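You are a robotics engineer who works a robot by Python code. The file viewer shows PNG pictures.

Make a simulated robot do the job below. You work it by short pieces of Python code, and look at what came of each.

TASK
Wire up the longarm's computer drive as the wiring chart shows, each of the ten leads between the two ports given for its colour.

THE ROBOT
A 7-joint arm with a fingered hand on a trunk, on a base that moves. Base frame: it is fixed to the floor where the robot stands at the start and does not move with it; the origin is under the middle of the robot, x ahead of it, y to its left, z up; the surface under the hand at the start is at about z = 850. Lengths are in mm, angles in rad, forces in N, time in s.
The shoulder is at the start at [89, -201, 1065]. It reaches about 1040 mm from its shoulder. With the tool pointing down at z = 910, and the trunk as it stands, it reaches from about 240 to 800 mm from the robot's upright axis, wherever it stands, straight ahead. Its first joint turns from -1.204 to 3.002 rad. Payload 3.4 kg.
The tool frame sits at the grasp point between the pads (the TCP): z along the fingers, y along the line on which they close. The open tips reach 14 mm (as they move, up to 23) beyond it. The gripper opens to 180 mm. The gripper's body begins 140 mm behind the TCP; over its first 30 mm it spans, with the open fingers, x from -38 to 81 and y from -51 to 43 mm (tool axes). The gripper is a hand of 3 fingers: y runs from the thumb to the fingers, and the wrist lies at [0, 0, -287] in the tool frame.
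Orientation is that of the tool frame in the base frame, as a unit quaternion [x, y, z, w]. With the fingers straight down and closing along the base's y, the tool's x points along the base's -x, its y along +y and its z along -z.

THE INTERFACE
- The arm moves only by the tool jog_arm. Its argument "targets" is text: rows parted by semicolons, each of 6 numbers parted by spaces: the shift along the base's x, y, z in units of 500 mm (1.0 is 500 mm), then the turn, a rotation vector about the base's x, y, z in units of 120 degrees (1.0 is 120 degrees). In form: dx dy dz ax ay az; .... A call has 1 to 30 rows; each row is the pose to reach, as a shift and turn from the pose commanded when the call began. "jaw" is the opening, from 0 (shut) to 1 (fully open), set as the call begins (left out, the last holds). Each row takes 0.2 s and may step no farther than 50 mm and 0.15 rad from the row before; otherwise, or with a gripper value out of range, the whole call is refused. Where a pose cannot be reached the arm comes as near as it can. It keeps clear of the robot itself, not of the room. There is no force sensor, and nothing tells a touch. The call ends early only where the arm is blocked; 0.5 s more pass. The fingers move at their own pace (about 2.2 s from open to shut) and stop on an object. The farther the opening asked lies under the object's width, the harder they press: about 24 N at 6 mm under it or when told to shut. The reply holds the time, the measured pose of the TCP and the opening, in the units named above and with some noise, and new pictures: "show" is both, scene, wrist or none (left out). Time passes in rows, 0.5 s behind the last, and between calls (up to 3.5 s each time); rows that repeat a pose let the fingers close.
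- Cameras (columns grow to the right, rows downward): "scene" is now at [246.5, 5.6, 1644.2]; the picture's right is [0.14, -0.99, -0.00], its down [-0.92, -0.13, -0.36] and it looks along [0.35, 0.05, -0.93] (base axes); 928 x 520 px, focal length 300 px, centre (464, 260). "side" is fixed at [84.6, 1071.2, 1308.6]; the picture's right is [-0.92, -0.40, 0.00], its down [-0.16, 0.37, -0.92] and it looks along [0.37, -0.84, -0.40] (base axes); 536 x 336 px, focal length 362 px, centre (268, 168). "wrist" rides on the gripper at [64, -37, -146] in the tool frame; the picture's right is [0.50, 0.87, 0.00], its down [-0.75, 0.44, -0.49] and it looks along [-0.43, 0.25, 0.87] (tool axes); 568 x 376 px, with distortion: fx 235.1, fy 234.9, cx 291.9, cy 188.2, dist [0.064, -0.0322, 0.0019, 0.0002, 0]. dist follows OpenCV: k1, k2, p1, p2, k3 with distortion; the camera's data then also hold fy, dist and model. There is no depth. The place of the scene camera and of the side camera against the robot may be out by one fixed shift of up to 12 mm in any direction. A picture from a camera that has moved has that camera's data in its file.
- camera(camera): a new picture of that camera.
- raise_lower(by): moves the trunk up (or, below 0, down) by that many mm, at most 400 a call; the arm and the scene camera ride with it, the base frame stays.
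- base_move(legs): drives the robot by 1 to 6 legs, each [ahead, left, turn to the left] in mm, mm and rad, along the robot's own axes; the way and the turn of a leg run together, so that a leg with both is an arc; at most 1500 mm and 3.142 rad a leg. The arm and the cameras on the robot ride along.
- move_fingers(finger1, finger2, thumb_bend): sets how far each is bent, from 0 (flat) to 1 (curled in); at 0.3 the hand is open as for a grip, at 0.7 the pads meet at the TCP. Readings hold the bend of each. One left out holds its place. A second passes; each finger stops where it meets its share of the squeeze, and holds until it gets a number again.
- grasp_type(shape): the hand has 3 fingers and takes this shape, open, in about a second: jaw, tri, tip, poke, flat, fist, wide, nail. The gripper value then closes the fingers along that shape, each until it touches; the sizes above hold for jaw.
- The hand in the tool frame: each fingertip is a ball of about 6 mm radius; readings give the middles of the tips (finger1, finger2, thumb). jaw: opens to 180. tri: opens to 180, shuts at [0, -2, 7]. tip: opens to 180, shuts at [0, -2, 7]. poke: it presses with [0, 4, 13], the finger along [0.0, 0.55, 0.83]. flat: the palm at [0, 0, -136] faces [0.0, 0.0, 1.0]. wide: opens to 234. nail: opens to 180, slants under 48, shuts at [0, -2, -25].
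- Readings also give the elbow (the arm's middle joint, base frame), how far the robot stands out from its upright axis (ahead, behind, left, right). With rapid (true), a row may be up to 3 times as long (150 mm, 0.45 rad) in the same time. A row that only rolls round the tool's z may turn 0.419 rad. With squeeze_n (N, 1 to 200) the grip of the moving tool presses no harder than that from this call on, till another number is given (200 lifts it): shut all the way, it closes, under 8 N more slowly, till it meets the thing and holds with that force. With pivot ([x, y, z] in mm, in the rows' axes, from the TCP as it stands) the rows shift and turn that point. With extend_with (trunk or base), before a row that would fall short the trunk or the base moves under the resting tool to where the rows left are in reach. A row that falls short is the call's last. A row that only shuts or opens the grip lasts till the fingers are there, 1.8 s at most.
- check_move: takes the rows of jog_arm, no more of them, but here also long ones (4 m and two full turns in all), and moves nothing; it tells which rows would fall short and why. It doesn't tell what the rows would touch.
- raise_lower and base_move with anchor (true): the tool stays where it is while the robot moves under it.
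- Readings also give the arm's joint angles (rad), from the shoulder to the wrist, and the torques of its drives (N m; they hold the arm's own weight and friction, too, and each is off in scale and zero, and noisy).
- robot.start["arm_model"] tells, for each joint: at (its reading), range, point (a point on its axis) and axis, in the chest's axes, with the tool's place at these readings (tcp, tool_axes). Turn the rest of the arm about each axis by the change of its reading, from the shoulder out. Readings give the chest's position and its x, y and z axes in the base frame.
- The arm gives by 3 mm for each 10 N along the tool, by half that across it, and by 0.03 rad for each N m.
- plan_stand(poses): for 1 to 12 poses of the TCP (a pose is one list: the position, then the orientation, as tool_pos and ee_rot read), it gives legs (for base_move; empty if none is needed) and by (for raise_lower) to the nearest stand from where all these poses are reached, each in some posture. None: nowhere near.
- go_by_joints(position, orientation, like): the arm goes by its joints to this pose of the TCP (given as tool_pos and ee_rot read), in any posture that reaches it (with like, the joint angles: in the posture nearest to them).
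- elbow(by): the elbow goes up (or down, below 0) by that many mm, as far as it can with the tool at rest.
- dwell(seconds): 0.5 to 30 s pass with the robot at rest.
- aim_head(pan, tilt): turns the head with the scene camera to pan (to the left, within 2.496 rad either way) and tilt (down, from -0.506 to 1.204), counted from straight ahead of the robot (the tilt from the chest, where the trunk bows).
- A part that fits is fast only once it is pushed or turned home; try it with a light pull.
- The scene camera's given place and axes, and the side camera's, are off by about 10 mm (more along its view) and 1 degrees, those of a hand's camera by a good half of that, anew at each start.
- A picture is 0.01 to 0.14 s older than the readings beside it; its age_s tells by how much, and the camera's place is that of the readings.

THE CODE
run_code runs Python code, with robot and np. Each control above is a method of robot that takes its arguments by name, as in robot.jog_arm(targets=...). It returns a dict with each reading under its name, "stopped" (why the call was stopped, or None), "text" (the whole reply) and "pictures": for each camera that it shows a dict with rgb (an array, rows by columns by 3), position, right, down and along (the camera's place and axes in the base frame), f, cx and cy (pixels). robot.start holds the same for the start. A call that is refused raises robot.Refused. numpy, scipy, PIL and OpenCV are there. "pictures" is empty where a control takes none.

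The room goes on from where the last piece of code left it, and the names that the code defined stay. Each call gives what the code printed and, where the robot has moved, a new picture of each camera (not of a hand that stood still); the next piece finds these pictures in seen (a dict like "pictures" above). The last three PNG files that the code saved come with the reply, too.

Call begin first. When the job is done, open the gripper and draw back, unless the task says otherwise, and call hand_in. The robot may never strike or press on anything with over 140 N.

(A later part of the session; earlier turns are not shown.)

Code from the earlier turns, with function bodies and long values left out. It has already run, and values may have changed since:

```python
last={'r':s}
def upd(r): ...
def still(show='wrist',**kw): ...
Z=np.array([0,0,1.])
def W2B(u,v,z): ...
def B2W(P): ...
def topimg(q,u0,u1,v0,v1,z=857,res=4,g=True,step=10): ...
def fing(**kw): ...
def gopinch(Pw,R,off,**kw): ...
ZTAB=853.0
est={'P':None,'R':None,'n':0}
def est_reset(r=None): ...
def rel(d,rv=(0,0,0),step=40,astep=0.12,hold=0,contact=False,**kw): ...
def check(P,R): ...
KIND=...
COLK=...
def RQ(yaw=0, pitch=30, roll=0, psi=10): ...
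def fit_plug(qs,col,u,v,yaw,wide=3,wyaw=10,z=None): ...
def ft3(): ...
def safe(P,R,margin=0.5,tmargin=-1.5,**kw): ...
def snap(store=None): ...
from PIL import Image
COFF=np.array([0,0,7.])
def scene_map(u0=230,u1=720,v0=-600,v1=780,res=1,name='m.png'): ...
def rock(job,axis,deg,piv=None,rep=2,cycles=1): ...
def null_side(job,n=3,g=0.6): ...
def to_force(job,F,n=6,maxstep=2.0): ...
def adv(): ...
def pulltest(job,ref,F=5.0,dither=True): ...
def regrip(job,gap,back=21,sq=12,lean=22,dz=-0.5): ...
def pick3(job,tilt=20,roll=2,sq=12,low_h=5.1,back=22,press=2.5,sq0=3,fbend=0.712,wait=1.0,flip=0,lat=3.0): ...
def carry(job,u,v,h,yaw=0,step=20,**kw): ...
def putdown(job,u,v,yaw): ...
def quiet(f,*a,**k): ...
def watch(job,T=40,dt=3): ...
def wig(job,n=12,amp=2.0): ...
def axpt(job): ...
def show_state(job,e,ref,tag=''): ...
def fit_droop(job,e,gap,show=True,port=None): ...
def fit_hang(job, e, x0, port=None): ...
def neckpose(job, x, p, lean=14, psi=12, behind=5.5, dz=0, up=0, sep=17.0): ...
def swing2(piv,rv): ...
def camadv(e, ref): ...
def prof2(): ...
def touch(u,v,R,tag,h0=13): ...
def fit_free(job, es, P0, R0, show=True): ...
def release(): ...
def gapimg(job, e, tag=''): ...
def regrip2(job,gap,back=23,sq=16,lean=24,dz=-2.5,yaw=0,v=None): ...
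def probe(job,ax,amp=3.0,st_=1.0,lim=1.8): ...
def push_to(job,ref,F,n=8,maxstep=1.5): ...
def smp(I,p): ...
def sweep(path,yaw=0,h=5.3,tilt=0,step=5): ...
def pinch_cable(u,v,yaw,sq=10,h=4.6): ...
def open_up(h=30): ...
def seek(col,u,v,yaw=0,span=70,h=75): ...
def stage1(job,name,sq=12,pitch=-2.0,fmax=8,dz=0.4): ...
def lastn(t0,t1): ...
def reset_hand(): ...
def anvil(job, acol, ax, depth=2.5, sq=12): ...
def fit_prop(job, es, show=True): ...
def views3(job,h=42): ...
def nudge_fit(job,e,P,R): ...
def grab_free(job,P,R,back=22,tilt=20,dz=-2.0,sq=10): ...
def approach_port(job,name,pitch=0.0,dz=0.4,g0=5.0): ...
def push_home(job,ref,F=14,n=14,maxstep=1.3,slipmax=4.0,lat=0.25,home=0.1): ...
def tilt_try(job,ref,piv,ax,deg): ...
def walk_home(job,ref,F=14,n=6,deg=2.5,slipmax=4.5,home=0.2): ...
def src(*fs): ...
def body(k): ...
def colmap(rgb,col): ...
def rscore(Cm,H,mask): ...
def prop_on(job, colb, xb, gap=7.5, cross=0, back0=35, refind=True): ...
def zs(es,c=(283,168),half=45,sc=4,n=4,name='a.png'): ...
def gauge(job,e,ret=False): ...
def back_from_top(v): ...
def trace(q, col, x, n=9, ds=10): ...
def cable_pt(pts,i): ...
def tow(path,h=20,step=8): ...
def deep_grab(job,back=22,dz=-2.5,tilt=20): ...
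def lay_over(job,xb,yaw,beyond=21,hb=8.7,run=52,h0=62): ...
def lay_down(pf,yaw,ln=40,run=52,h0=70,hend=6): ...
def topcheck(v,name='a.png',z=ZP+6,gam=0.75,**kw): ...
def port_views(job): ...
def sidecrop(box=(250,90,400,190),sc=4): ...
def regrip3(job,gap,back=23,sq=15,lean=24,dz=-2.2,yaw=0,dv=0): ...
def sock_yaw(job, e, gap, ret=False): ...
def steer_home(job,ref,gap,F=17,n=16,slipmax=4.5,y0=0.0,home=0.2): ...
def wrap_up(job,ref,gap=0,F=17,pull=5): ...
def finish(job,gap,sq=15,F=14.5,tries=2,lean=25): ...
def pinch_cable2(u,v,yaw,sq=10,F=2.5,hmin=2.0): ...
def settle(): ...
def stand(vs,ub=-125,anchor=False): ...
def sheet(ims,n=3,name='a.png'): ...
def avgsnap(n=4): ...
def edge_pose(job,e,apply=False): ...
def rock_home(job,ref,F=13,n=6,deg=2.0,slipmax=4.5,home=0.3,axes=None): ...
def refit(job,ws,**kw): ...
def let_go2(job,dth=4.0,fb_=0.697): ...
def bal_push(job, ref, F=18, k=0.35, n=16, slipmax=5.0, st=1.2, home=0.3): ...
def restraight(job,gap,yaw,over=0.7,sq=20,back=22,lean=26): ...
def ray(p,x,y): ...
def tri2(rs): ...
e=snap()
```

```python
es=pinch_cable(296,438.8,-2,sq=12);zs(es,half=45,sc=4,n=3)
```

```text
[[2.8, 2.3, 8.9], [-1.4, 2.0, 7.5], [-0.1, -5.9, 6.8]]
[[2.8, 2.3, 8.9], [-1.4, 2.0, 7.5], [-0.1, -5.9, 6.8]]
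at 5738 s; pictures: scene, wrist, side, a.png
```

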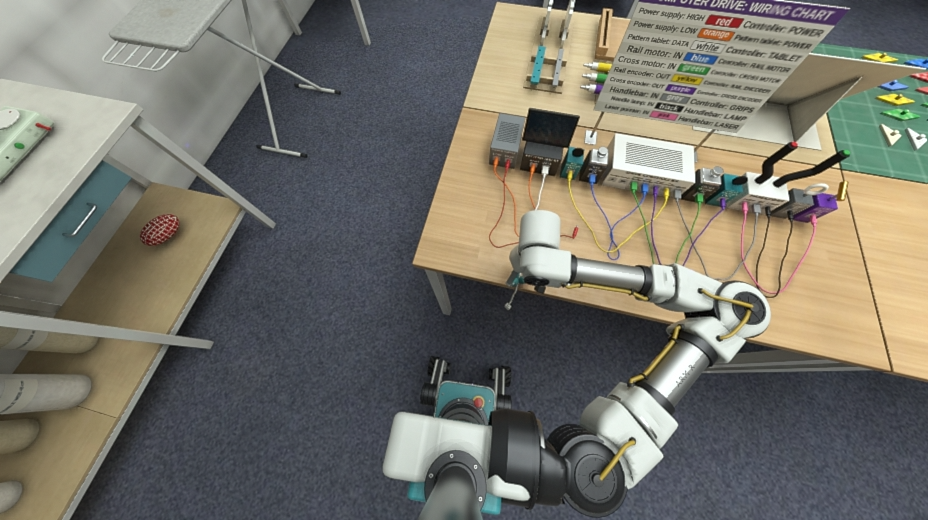

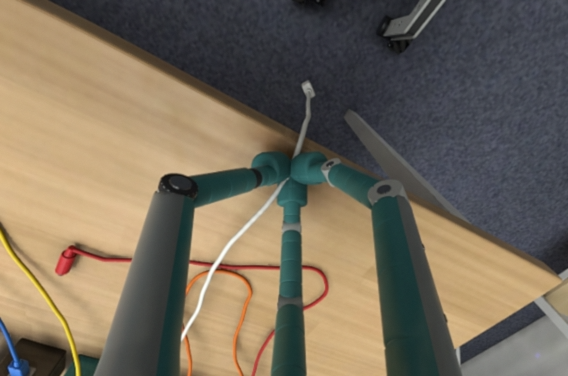

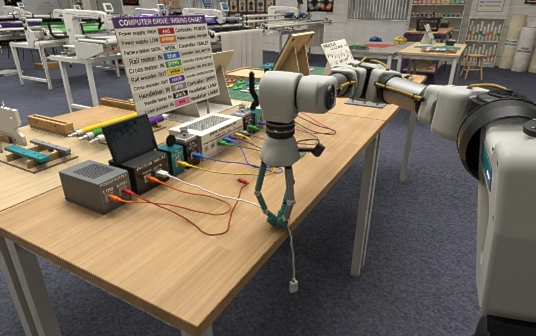

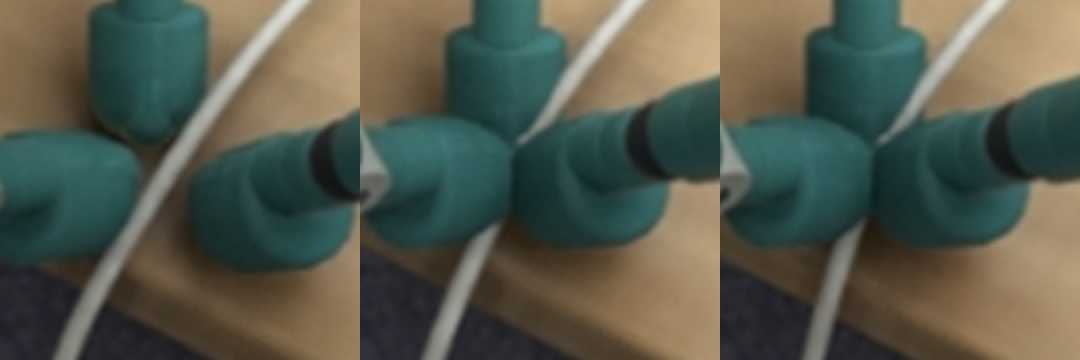

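```python
e=tow([(303,438,-2)],h=40);print(ft3());zs([es[2],e],half=70,sc=4,n=2)
```

```text
[[2.8, 2.3, 8.9], [-1.4, 2.0, 7.5], [-0.1, -5.9, 6.8]]
at 5741 s; pictures: scene, wrist, side, a.png
```

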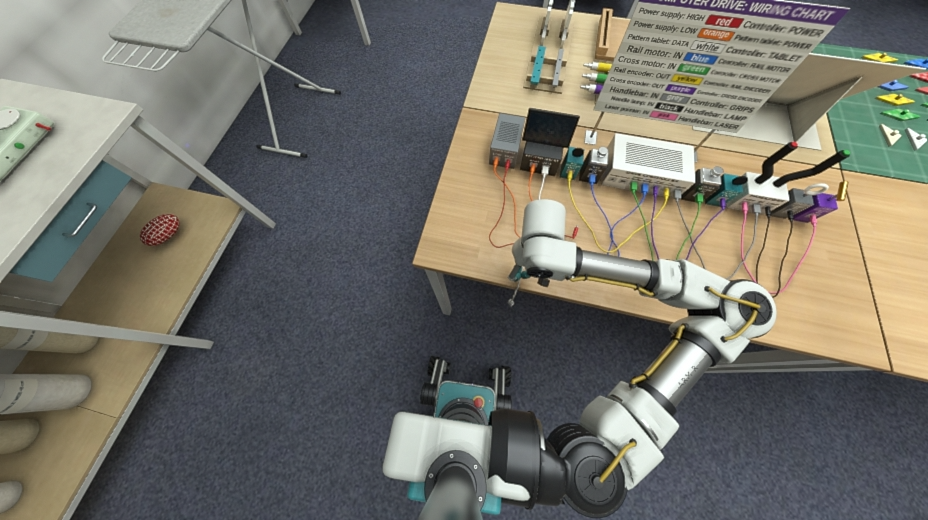

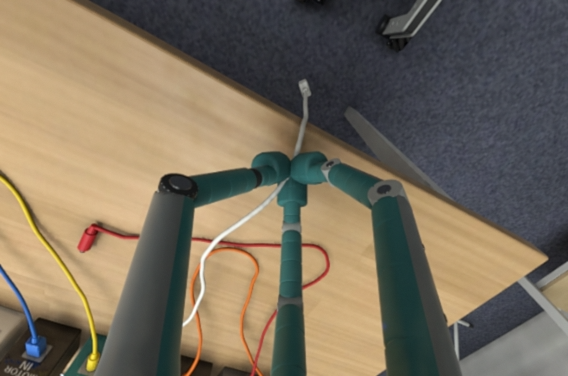

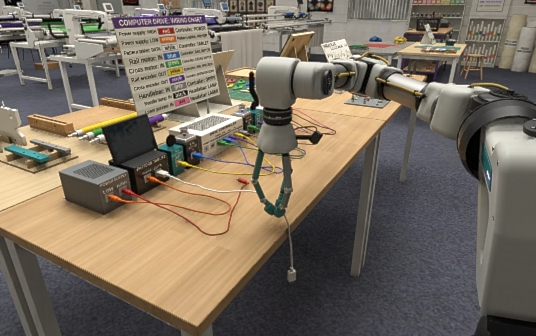

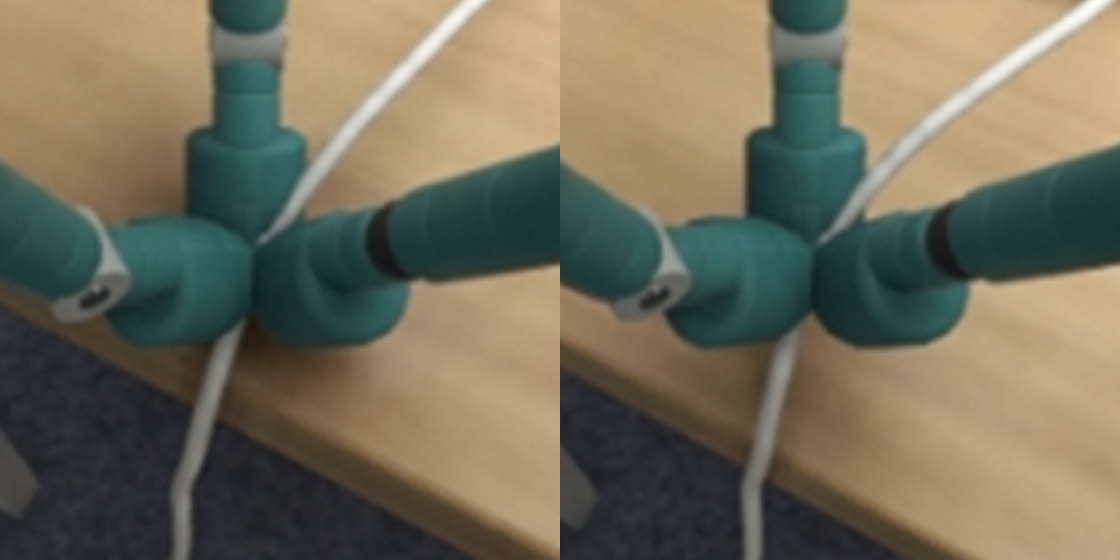

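```python
tau0=np.array(last['r']['joint torques'])
for u,h in((312,90),(328,140),(348,190)):
    e=tow([(u,436,-2)],h=h,step=10)
print(ft3())
```

```text
[[2.8, 2.3, 8.9], [-1.4, 2.0, 7.5], [-0.1, -5.9, 6.8]]
at 5748 s; pictures: scene, wrist, side
```

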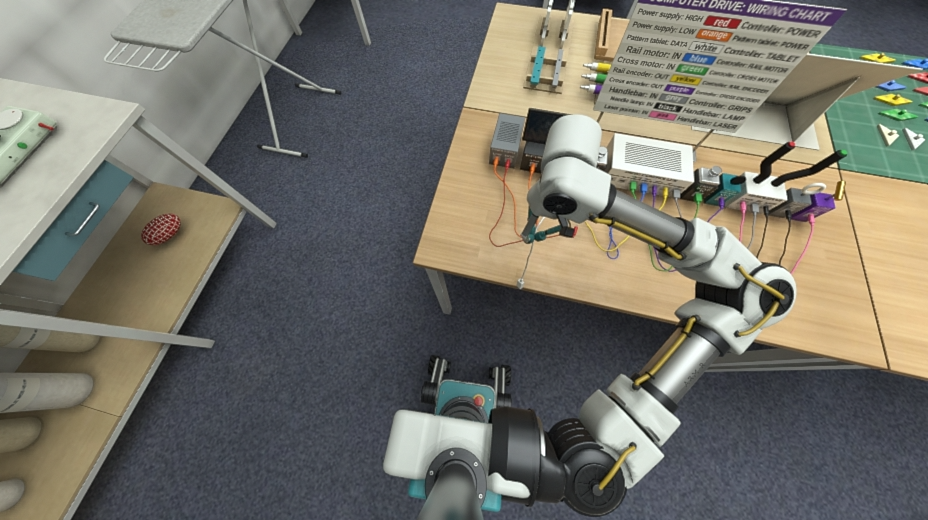

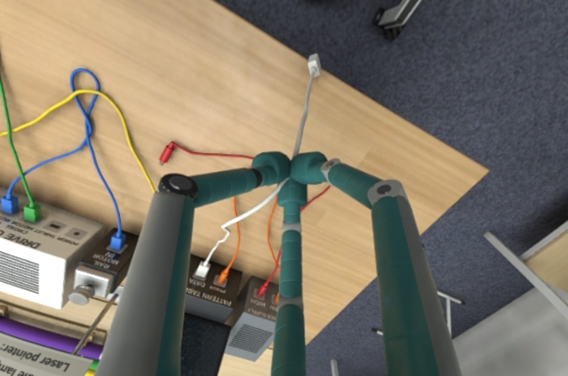

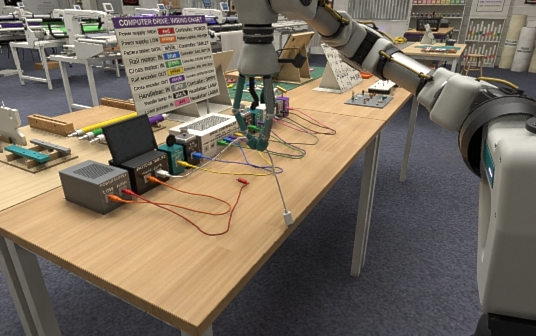

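```python
e=tow([(356,436,-2)],h=215,step=6);e=tow([(368,434,-2)],h=236,step=6);upd(robot.dwell(seconds=3));e=snap();print(ft3())
```

```text
[[2.8, 2.3, 8.9], [-1.4, 2.0, 7.5], [-0.1, -5.9, 6.8]]
at 5755 s; pictures: scene, wrist, side
```

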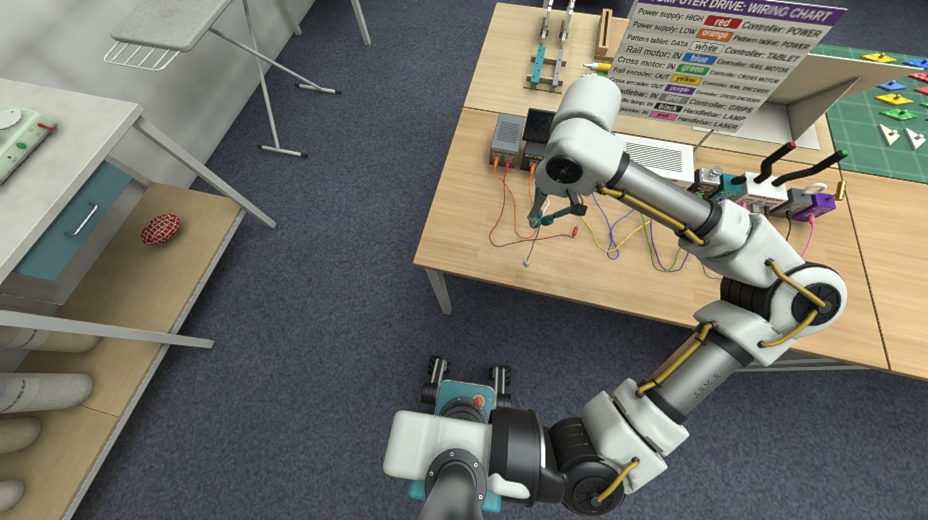

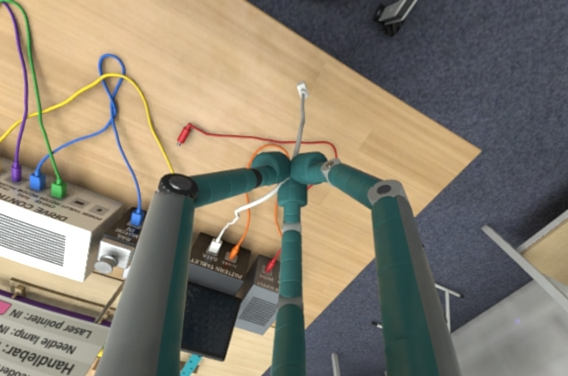

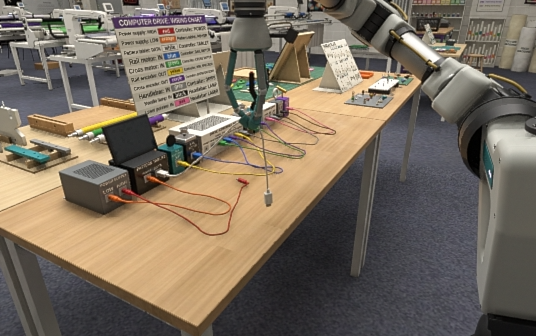

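```python
print('hanging plug',np.round(B2W(tri2([ray(seen['scene'],526,264),ray(seen['side'],268,199)]))))
e=tow([(385,380,-2),(398,330,-2),(412,285,-2)],h=236,step=10);upd(robot.dwell(seconds=3));e=snap();print(ft3())
```

```text
hanging plug [336. 429. 905.]
[[2.8, 2.3, 8.9], [-1.4, 2.0, 7.5], [-0.1, -5.9, 6.8]]
at 5767 s; pictures: scene, wrist, side
```

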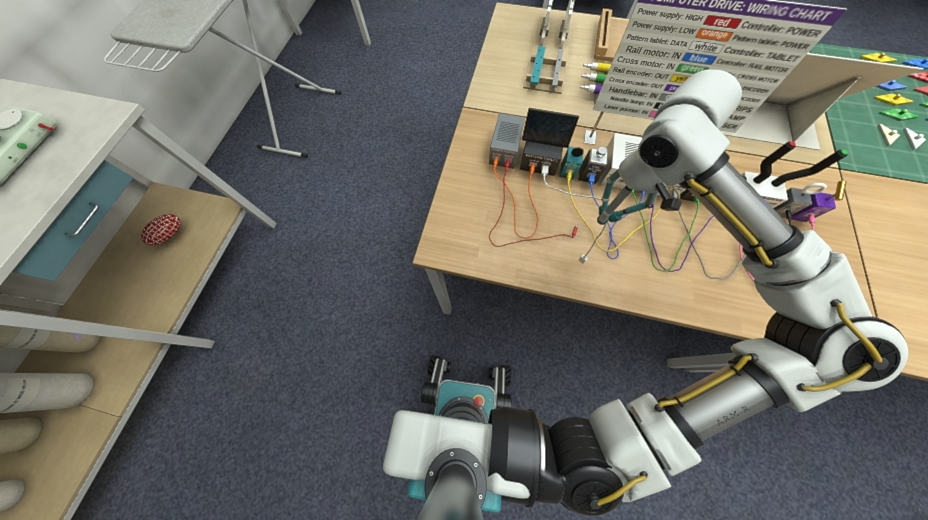

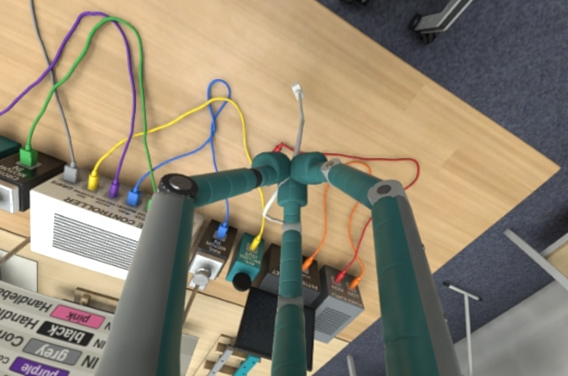

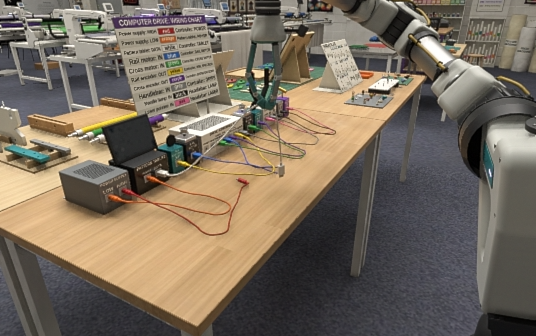

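```python
for u,v,h in((410,285,212),(410,300,203),(408,325,190),(405,350,172),(402,375,150)): e=tow([(u,v,-2)],h=h,step=8)
print(ft3())
```

```text
[[2.6, 3.7, 8.4], [-1.4, 2.0, 7.5], [-0.1, -5.9, 6.8]]
at 5778 s; pictures: scene, wrist, side
```

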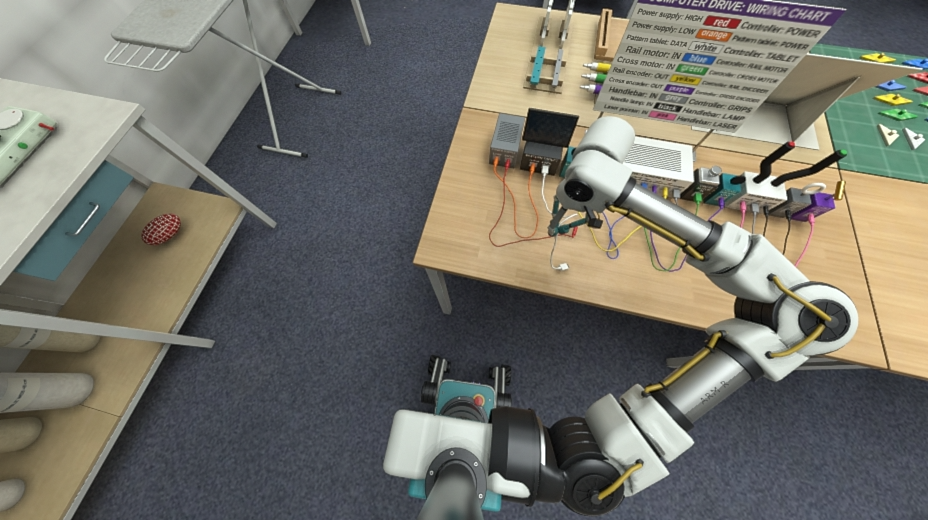

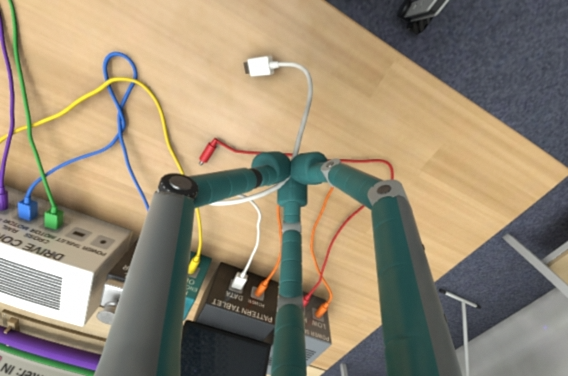

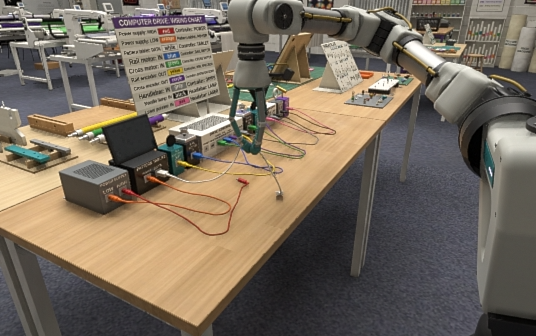

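```python
for u,v,h in((404,400,122),(406,422,92),(408,440,60),(410,452,32)): e=tow([(u,v,-2)],h=h,step=8)
print(ft3())
```

```text
[[2.9, 1.7, 8.2], [-1.4, 2.0, 7.5], [-0.1, -5.9, 6.8]]
at 5784 s; pictures: scene, wrist, side
```

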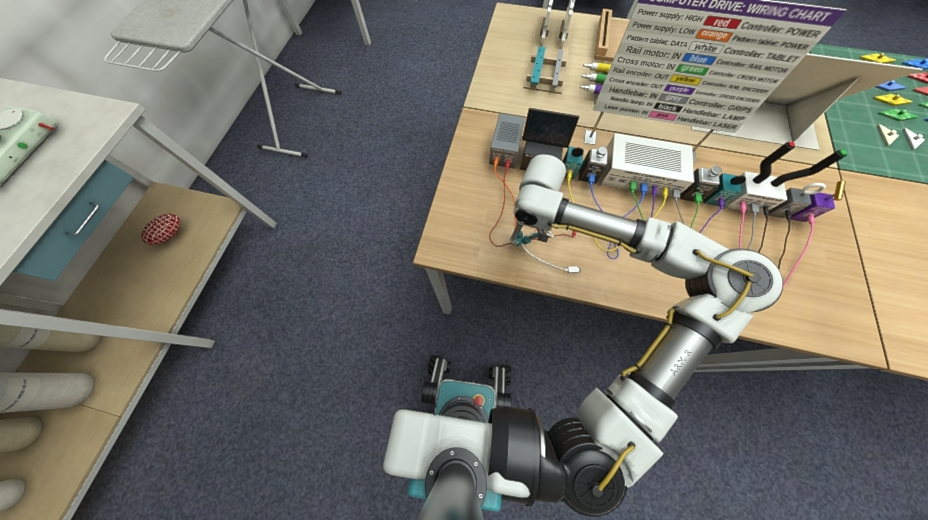

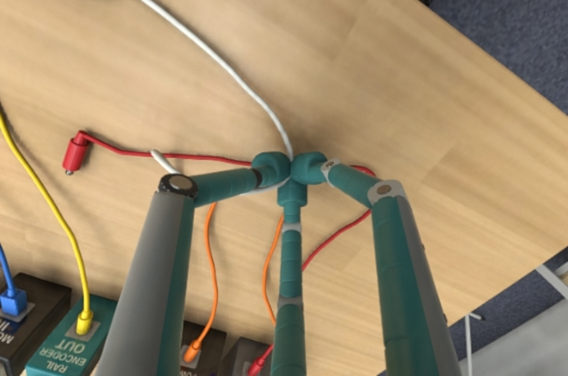

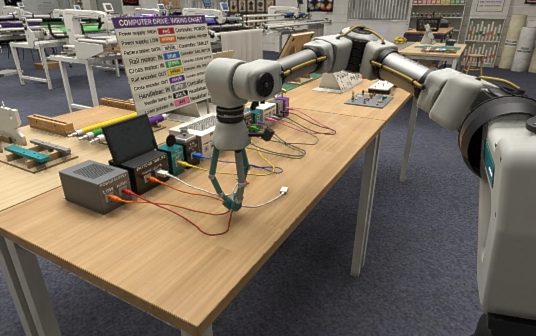

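```python
e=tow([(375,462,-10),(340,462,-25)],h=26,step=8);e=tow([(340,462,-25)],h=12,step=6);open_up(30)
gopinch(W2B(420,250,1000),RQ(0,0,0,0),COFF,step=30);e=snap();scene_map(230,720,50,760,res=1.5)
```

```text
at 5795 s; pictures: scene, wrist, side, m.png
```

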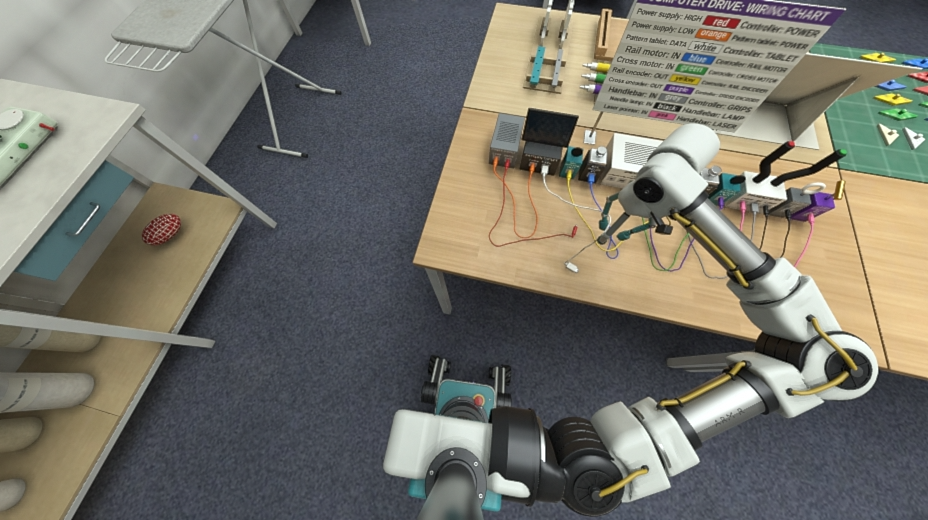

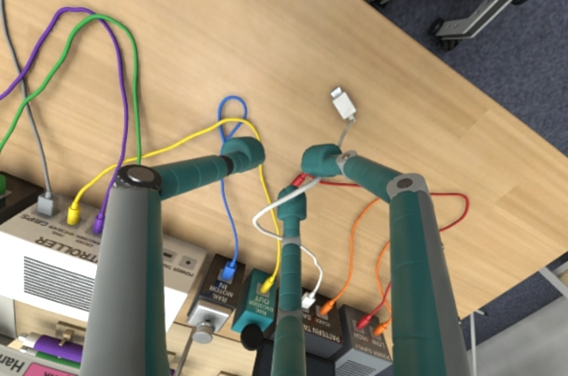

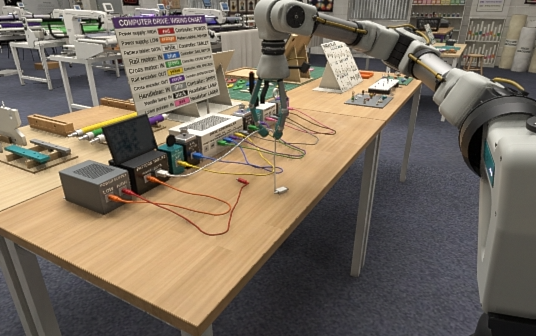

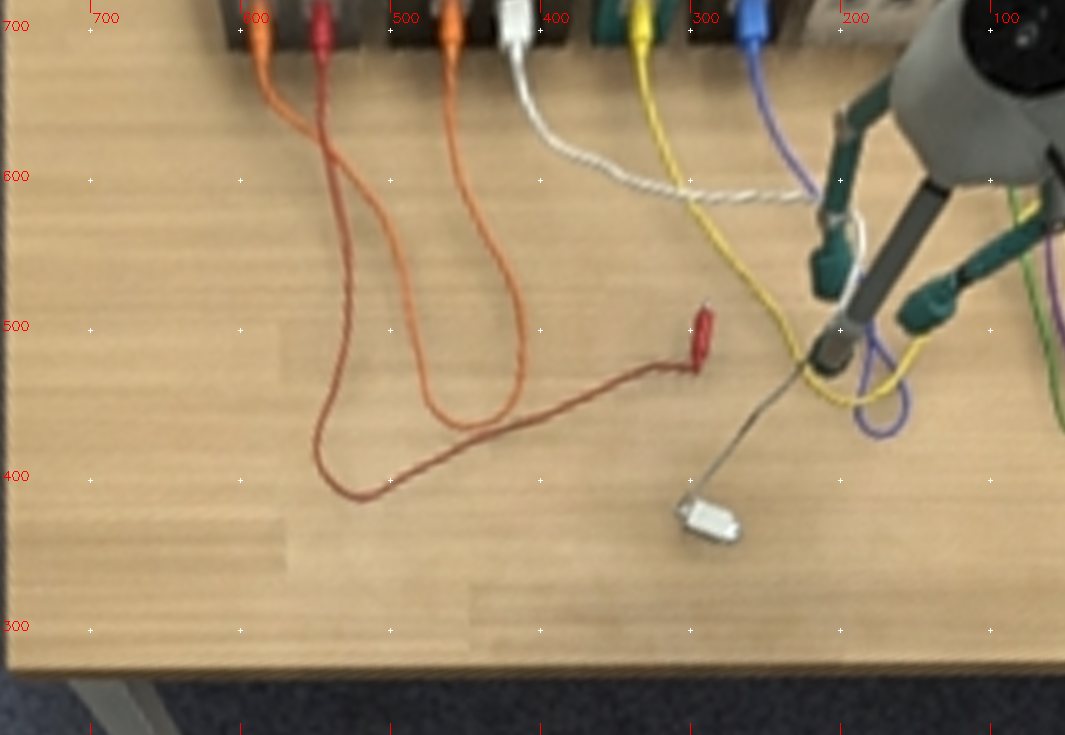

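```python
o=np.array([0,-4.5,7.])
gopinch(W2B(390,360,ZTAB+110),RQ(0,0,0,0),o,step=12);gopinch(W2B(355,440,ZTAB+45),RQ(-10,0,0,0),o,step=12);e0=snap()
fing(finger1=0.58,finger2=0.6,thumb_bend=0.55);e1=snap();print(ft3())
sheet([e0['q']['rgb'],e1['q']['rgb']],2)
```

```text
[[30.7, 18.1, 7.7], [-25.3, 14.7, 7.2], [0.4, -40.2, 7.0]]
at 5802 s; pictures: scene, wrist, side, a.png
```

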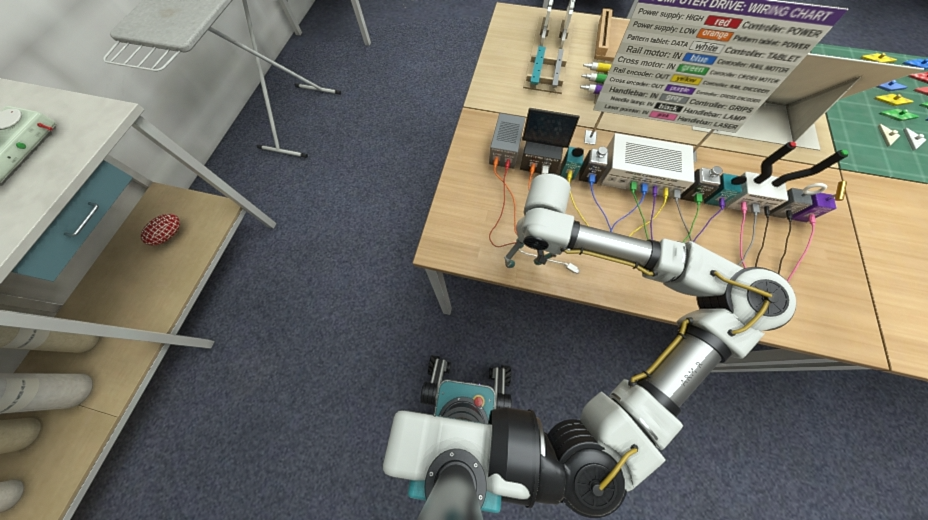

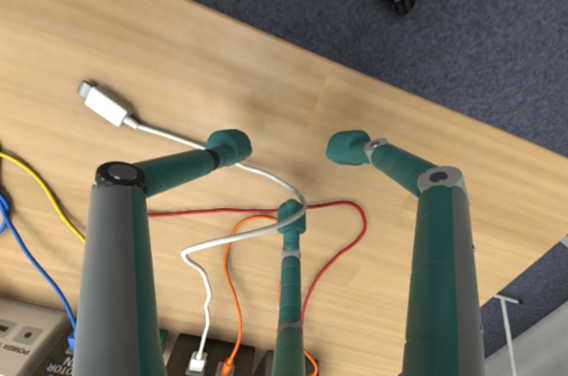

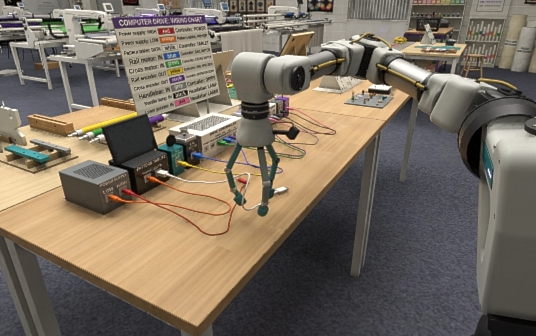

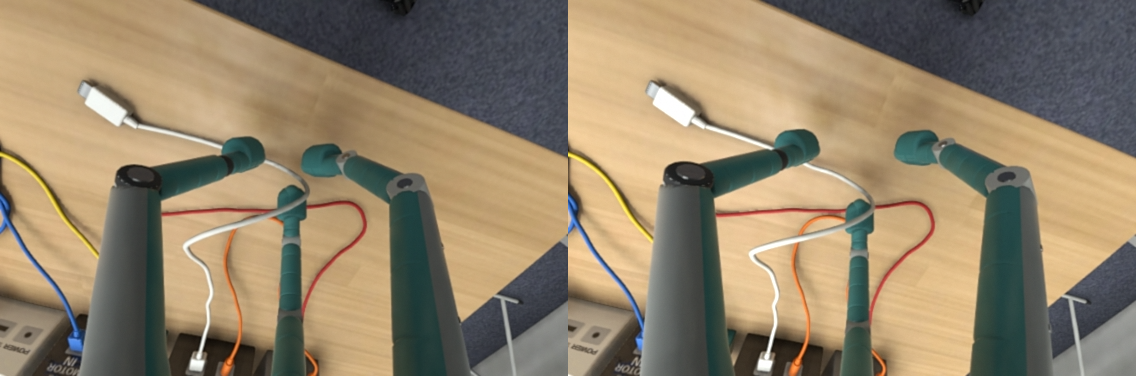

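```python
def tipw_(i): return est['P']+est['R'].apply(ft3()[i])
p0=tipw_(1);es=[]
for b in (0.5,0.4,0.3):
    fing(finger2=b);rel(p0-tipw_(1),step=12);es.append(snap());print(ft3(),np.round(B2W(tipw_(1))))
sheet([e['q']['rgb'] for e in es],2)
```

```text
[[30.7, 18.1, 7.7], [-45.2, 26.3, 6.8], [0.4, -40.2, 7.0]] [384. 455. 898.]
[[30.7, 18.1, 7.7], [-63.7, 37.0, 7.8], [0.4, -40.2, 7.0]] [383. 454. 898.]
[[30.7, 18.1, 7.7], [-82.9, 48.0, 6.7], [0.4, -40.2, 7.0]] [383. 455. 898.]
at 5809 s; pictures: scene, wrist, side, a.png
```

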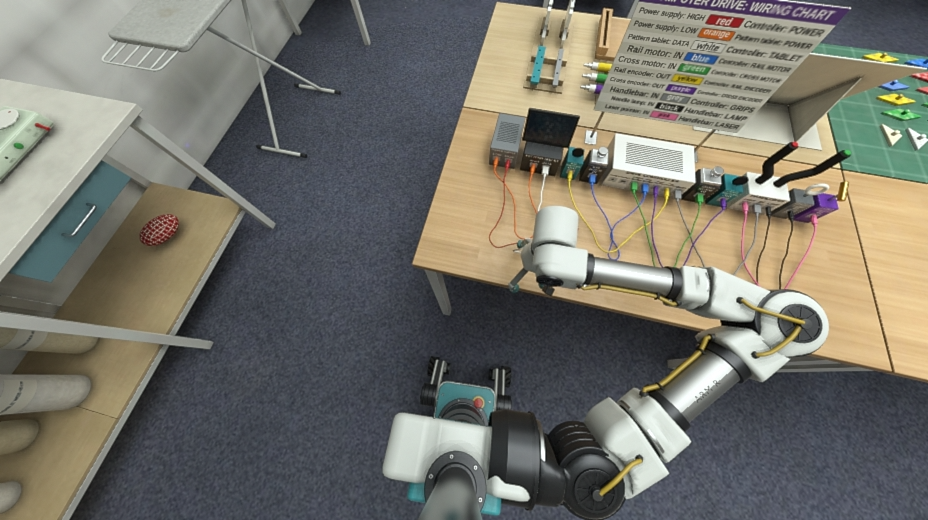

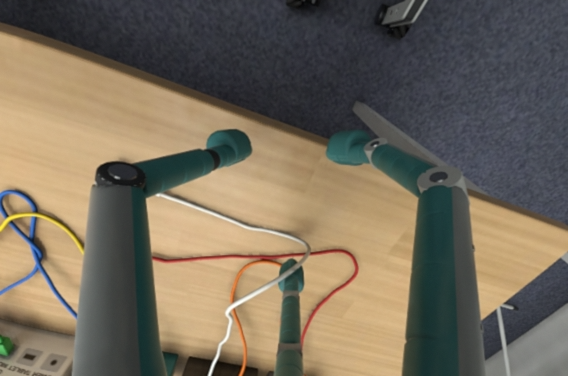

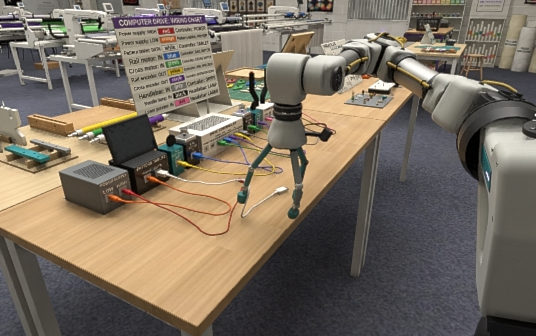

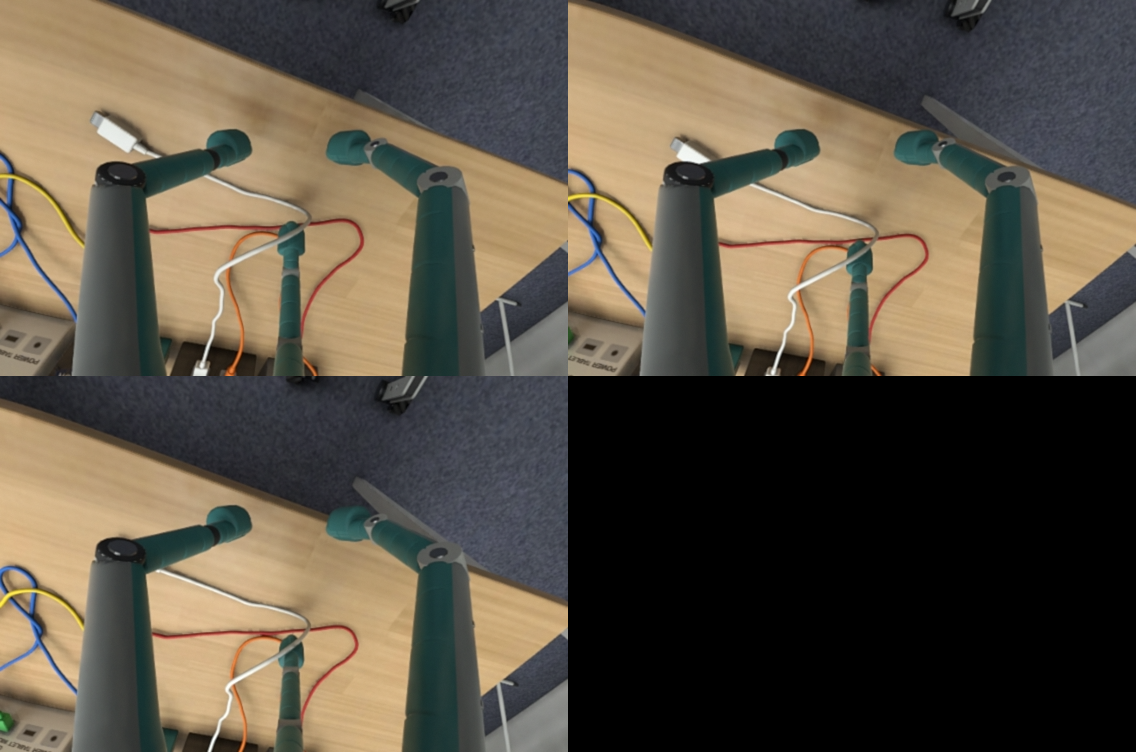

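```python
es=[]
for b in (0.2,0.1):
    fing(finger2=b);es.append(snap());print(ft3(),np.round(B2W(tipw_(1))))
sheet([e['q']['rgb'] for e in es],2)
```

```text
[[30.7, 18.1, 7.7], [-95.8, 55.0, 0.7], [0.4, -40.2, 7.0]] [397. 459. 904.]
[[30.7, 18.1, 7.7], [-107.5, 62.1, -5.3], [0.4, -40.2, 7.0]] [410. 464. 911.]
at 5811 s; pictures: scene, wrist, side, a.png
```

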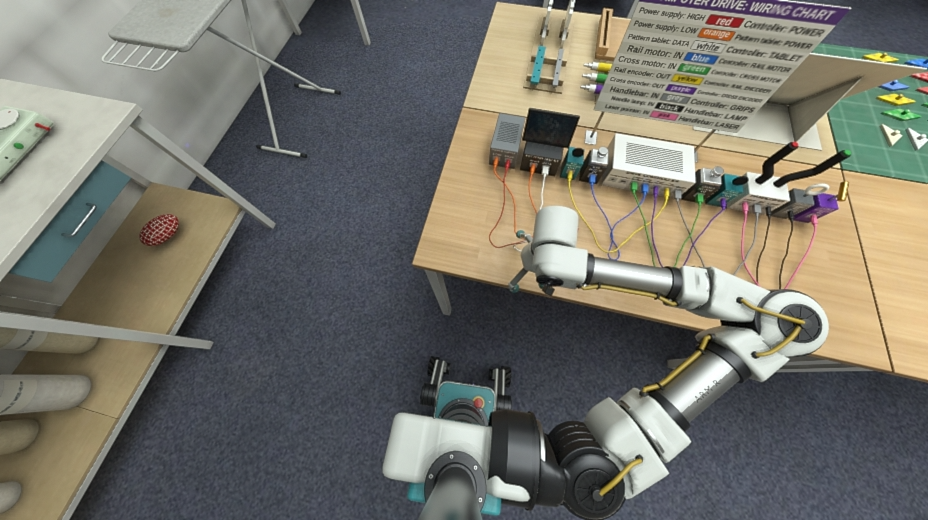

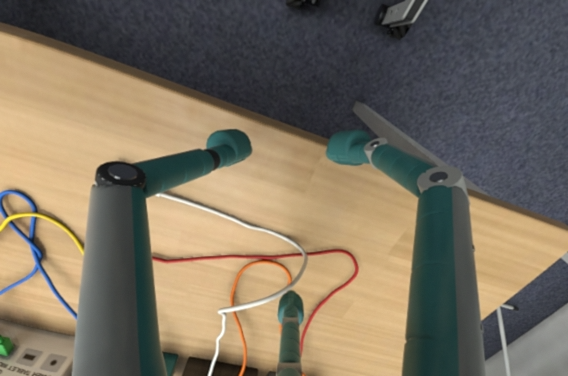

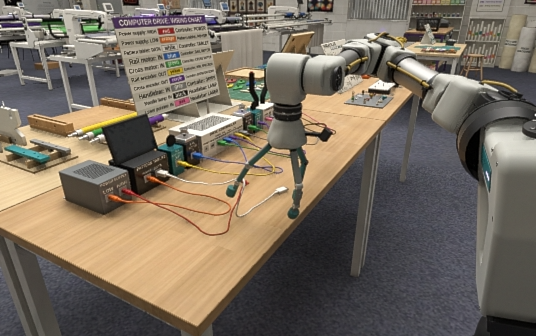

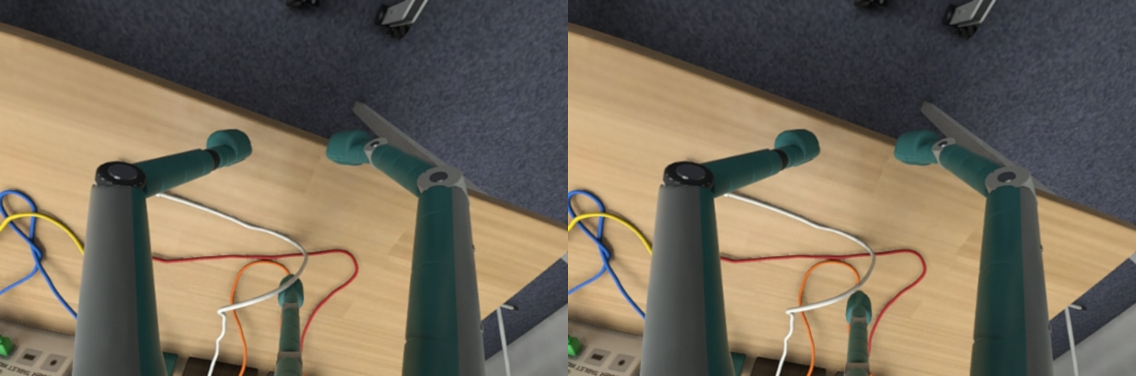

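```python
rel(Z*90,step=15);fing(finger1=0.665,finger2=0.665,thumb_bend=0.6);est_reset(still('none'))
gopinch(W2B(420,250,1010),RQ(0,0,0,0),COFF,step=30);e=snap();scene_map(230,720,50,760,res=1.5)
```

```text
at 5818 s; pictures: scene, wrist, side, m.png
```

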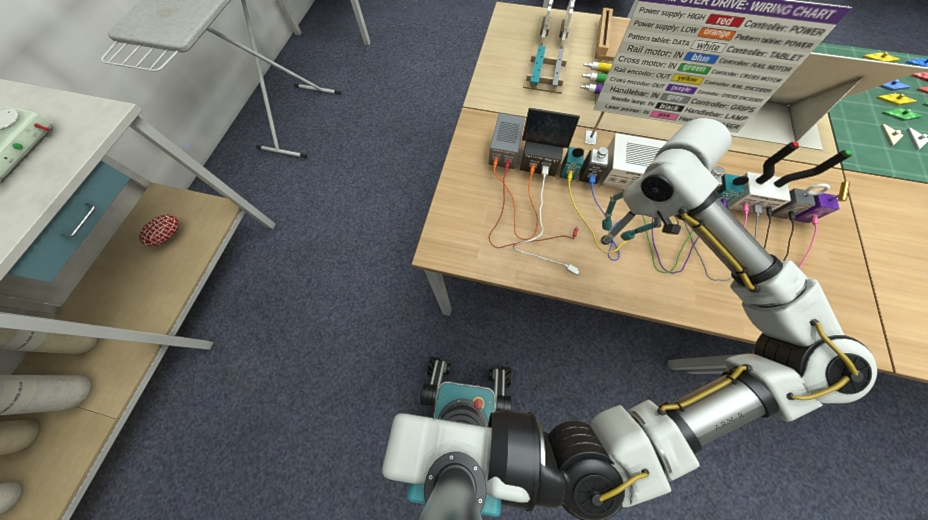

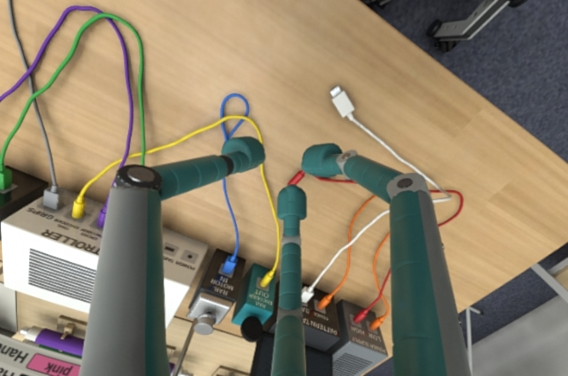

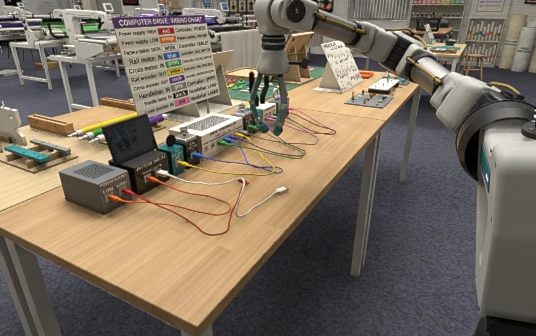

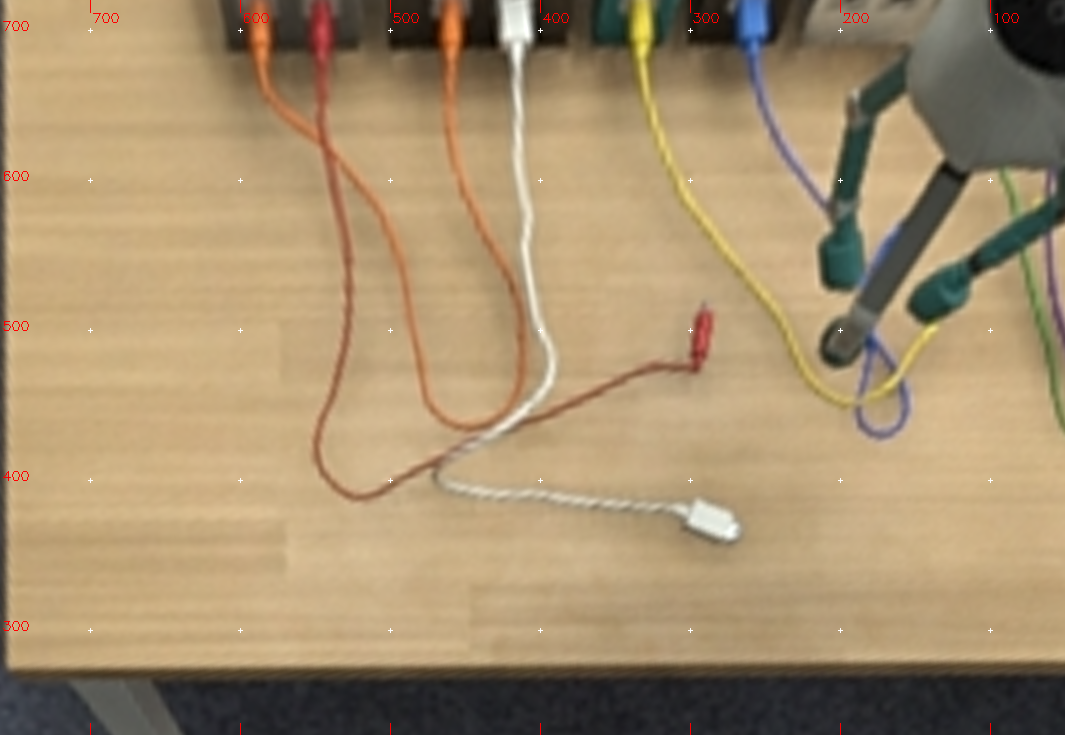

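```python
jw=dict(col='white',k=KIND[COLK['white']],x=np.array([372,287,-115.]))
gopinch(W2B(385,270,ZTAB+60),RQ(-25,10,0,0),np.array([-3,-6,7.]),step=30);e=snap()
x,PR,s=fit_plug([e['q']],'white',*jw['x'],wide=16,wyaw=30);print('white',np.round(x,1),s);jw['x']=x
im1=topimg(e['q'],330,420,240,330,res=6)
jr=dict(col='red',k=KIND[COLK['red']],x=np.array([495,293,-10.]))
gopinch(W2B(470,315,ZTAB+60),RQ(-60,5,0,0),np.array([-3,-6,7.]),step=30);e2=snap()
x,PR,s=fit_plug([e2['q']],'red',*jr['x'],wide=12,wyaw=30);print('red',np.round(x,1),s);jr['x']=x
pts=trace(e2['q'],'red',x);print(np.round(pts).tolist(),np.round(cable_pt(pts,4),1))
sheet([im1,topimg(e2['q'],430,520,280,370,res=6)],2)
```

```text
white [ 371.1  292.1 -113.8] 0.7690056655096207
red [494.  295.1  -9. ] 0.7586544754653247
[[471.0, 299.0], [474.0, 308.0], [475.0, 318.0], [475.0, 328.0], [471.0, 338.0], [467.0, 347.0], [463.0, 356.0], [459.0, 365.0], [454.0, 374.0], [450.0, 383.0]] [471.1 337.7 -69. ]
at 5822 s; pictures: scene, wrist, side, a.png
```

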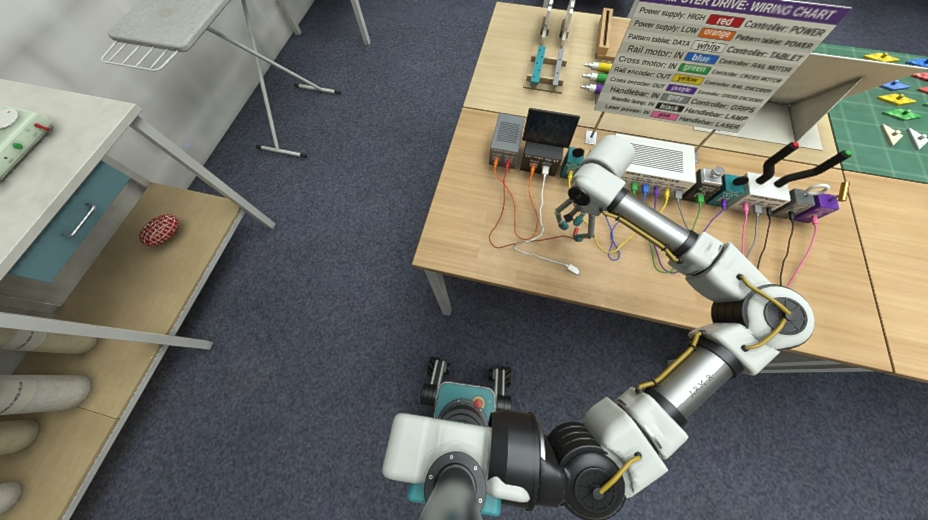

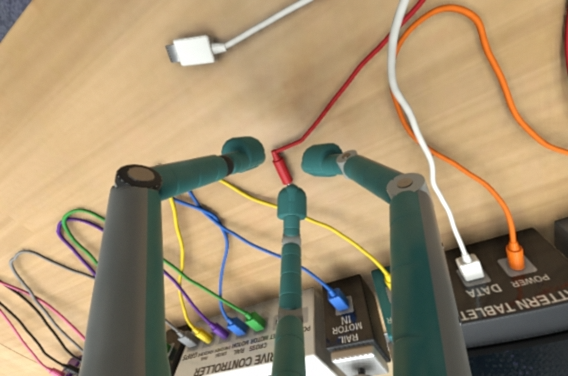

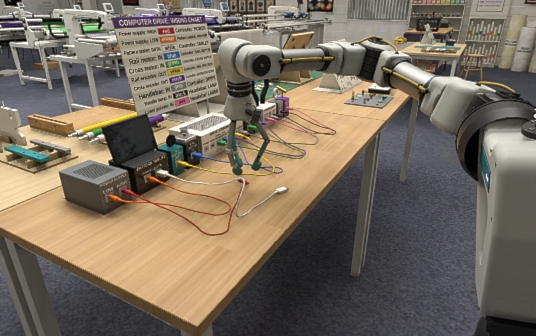

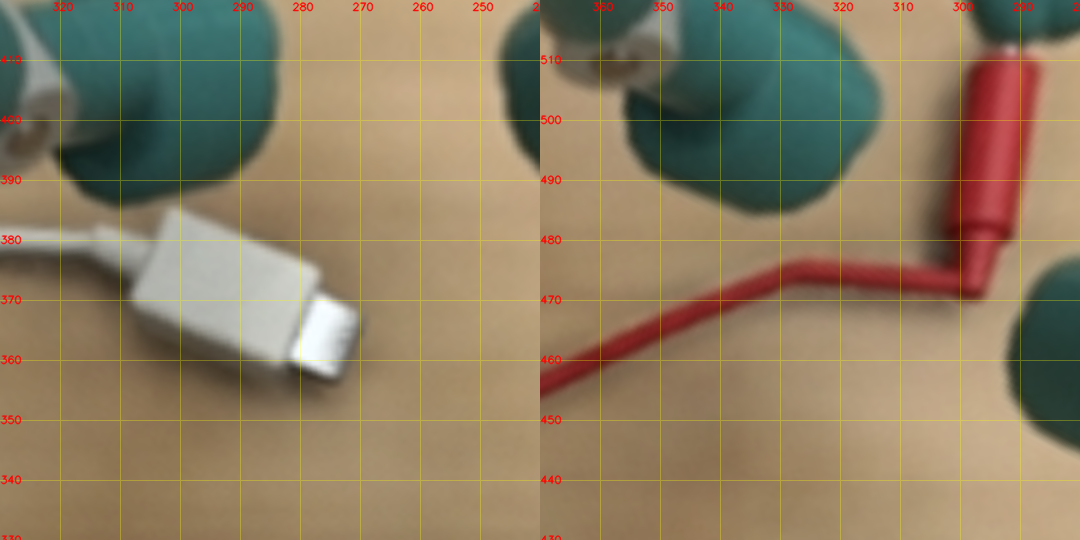

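```python
es=pinch_cable(470.5,338.2,-68,sq=10);zs(es,half=45,sc=4,n=3)
```

```text
[[4.3, 2.0, 9.1], [-1.7, 1.7, 8.0], [-0.3, -7.6, 7.8]]
[[4.3, 2.0, 9.1], [-1.7, 1.7, 8.0], [-0.3, -7.6, 7.8]]
at 5831 s; pictures: scene, wrist, side, a.png
```

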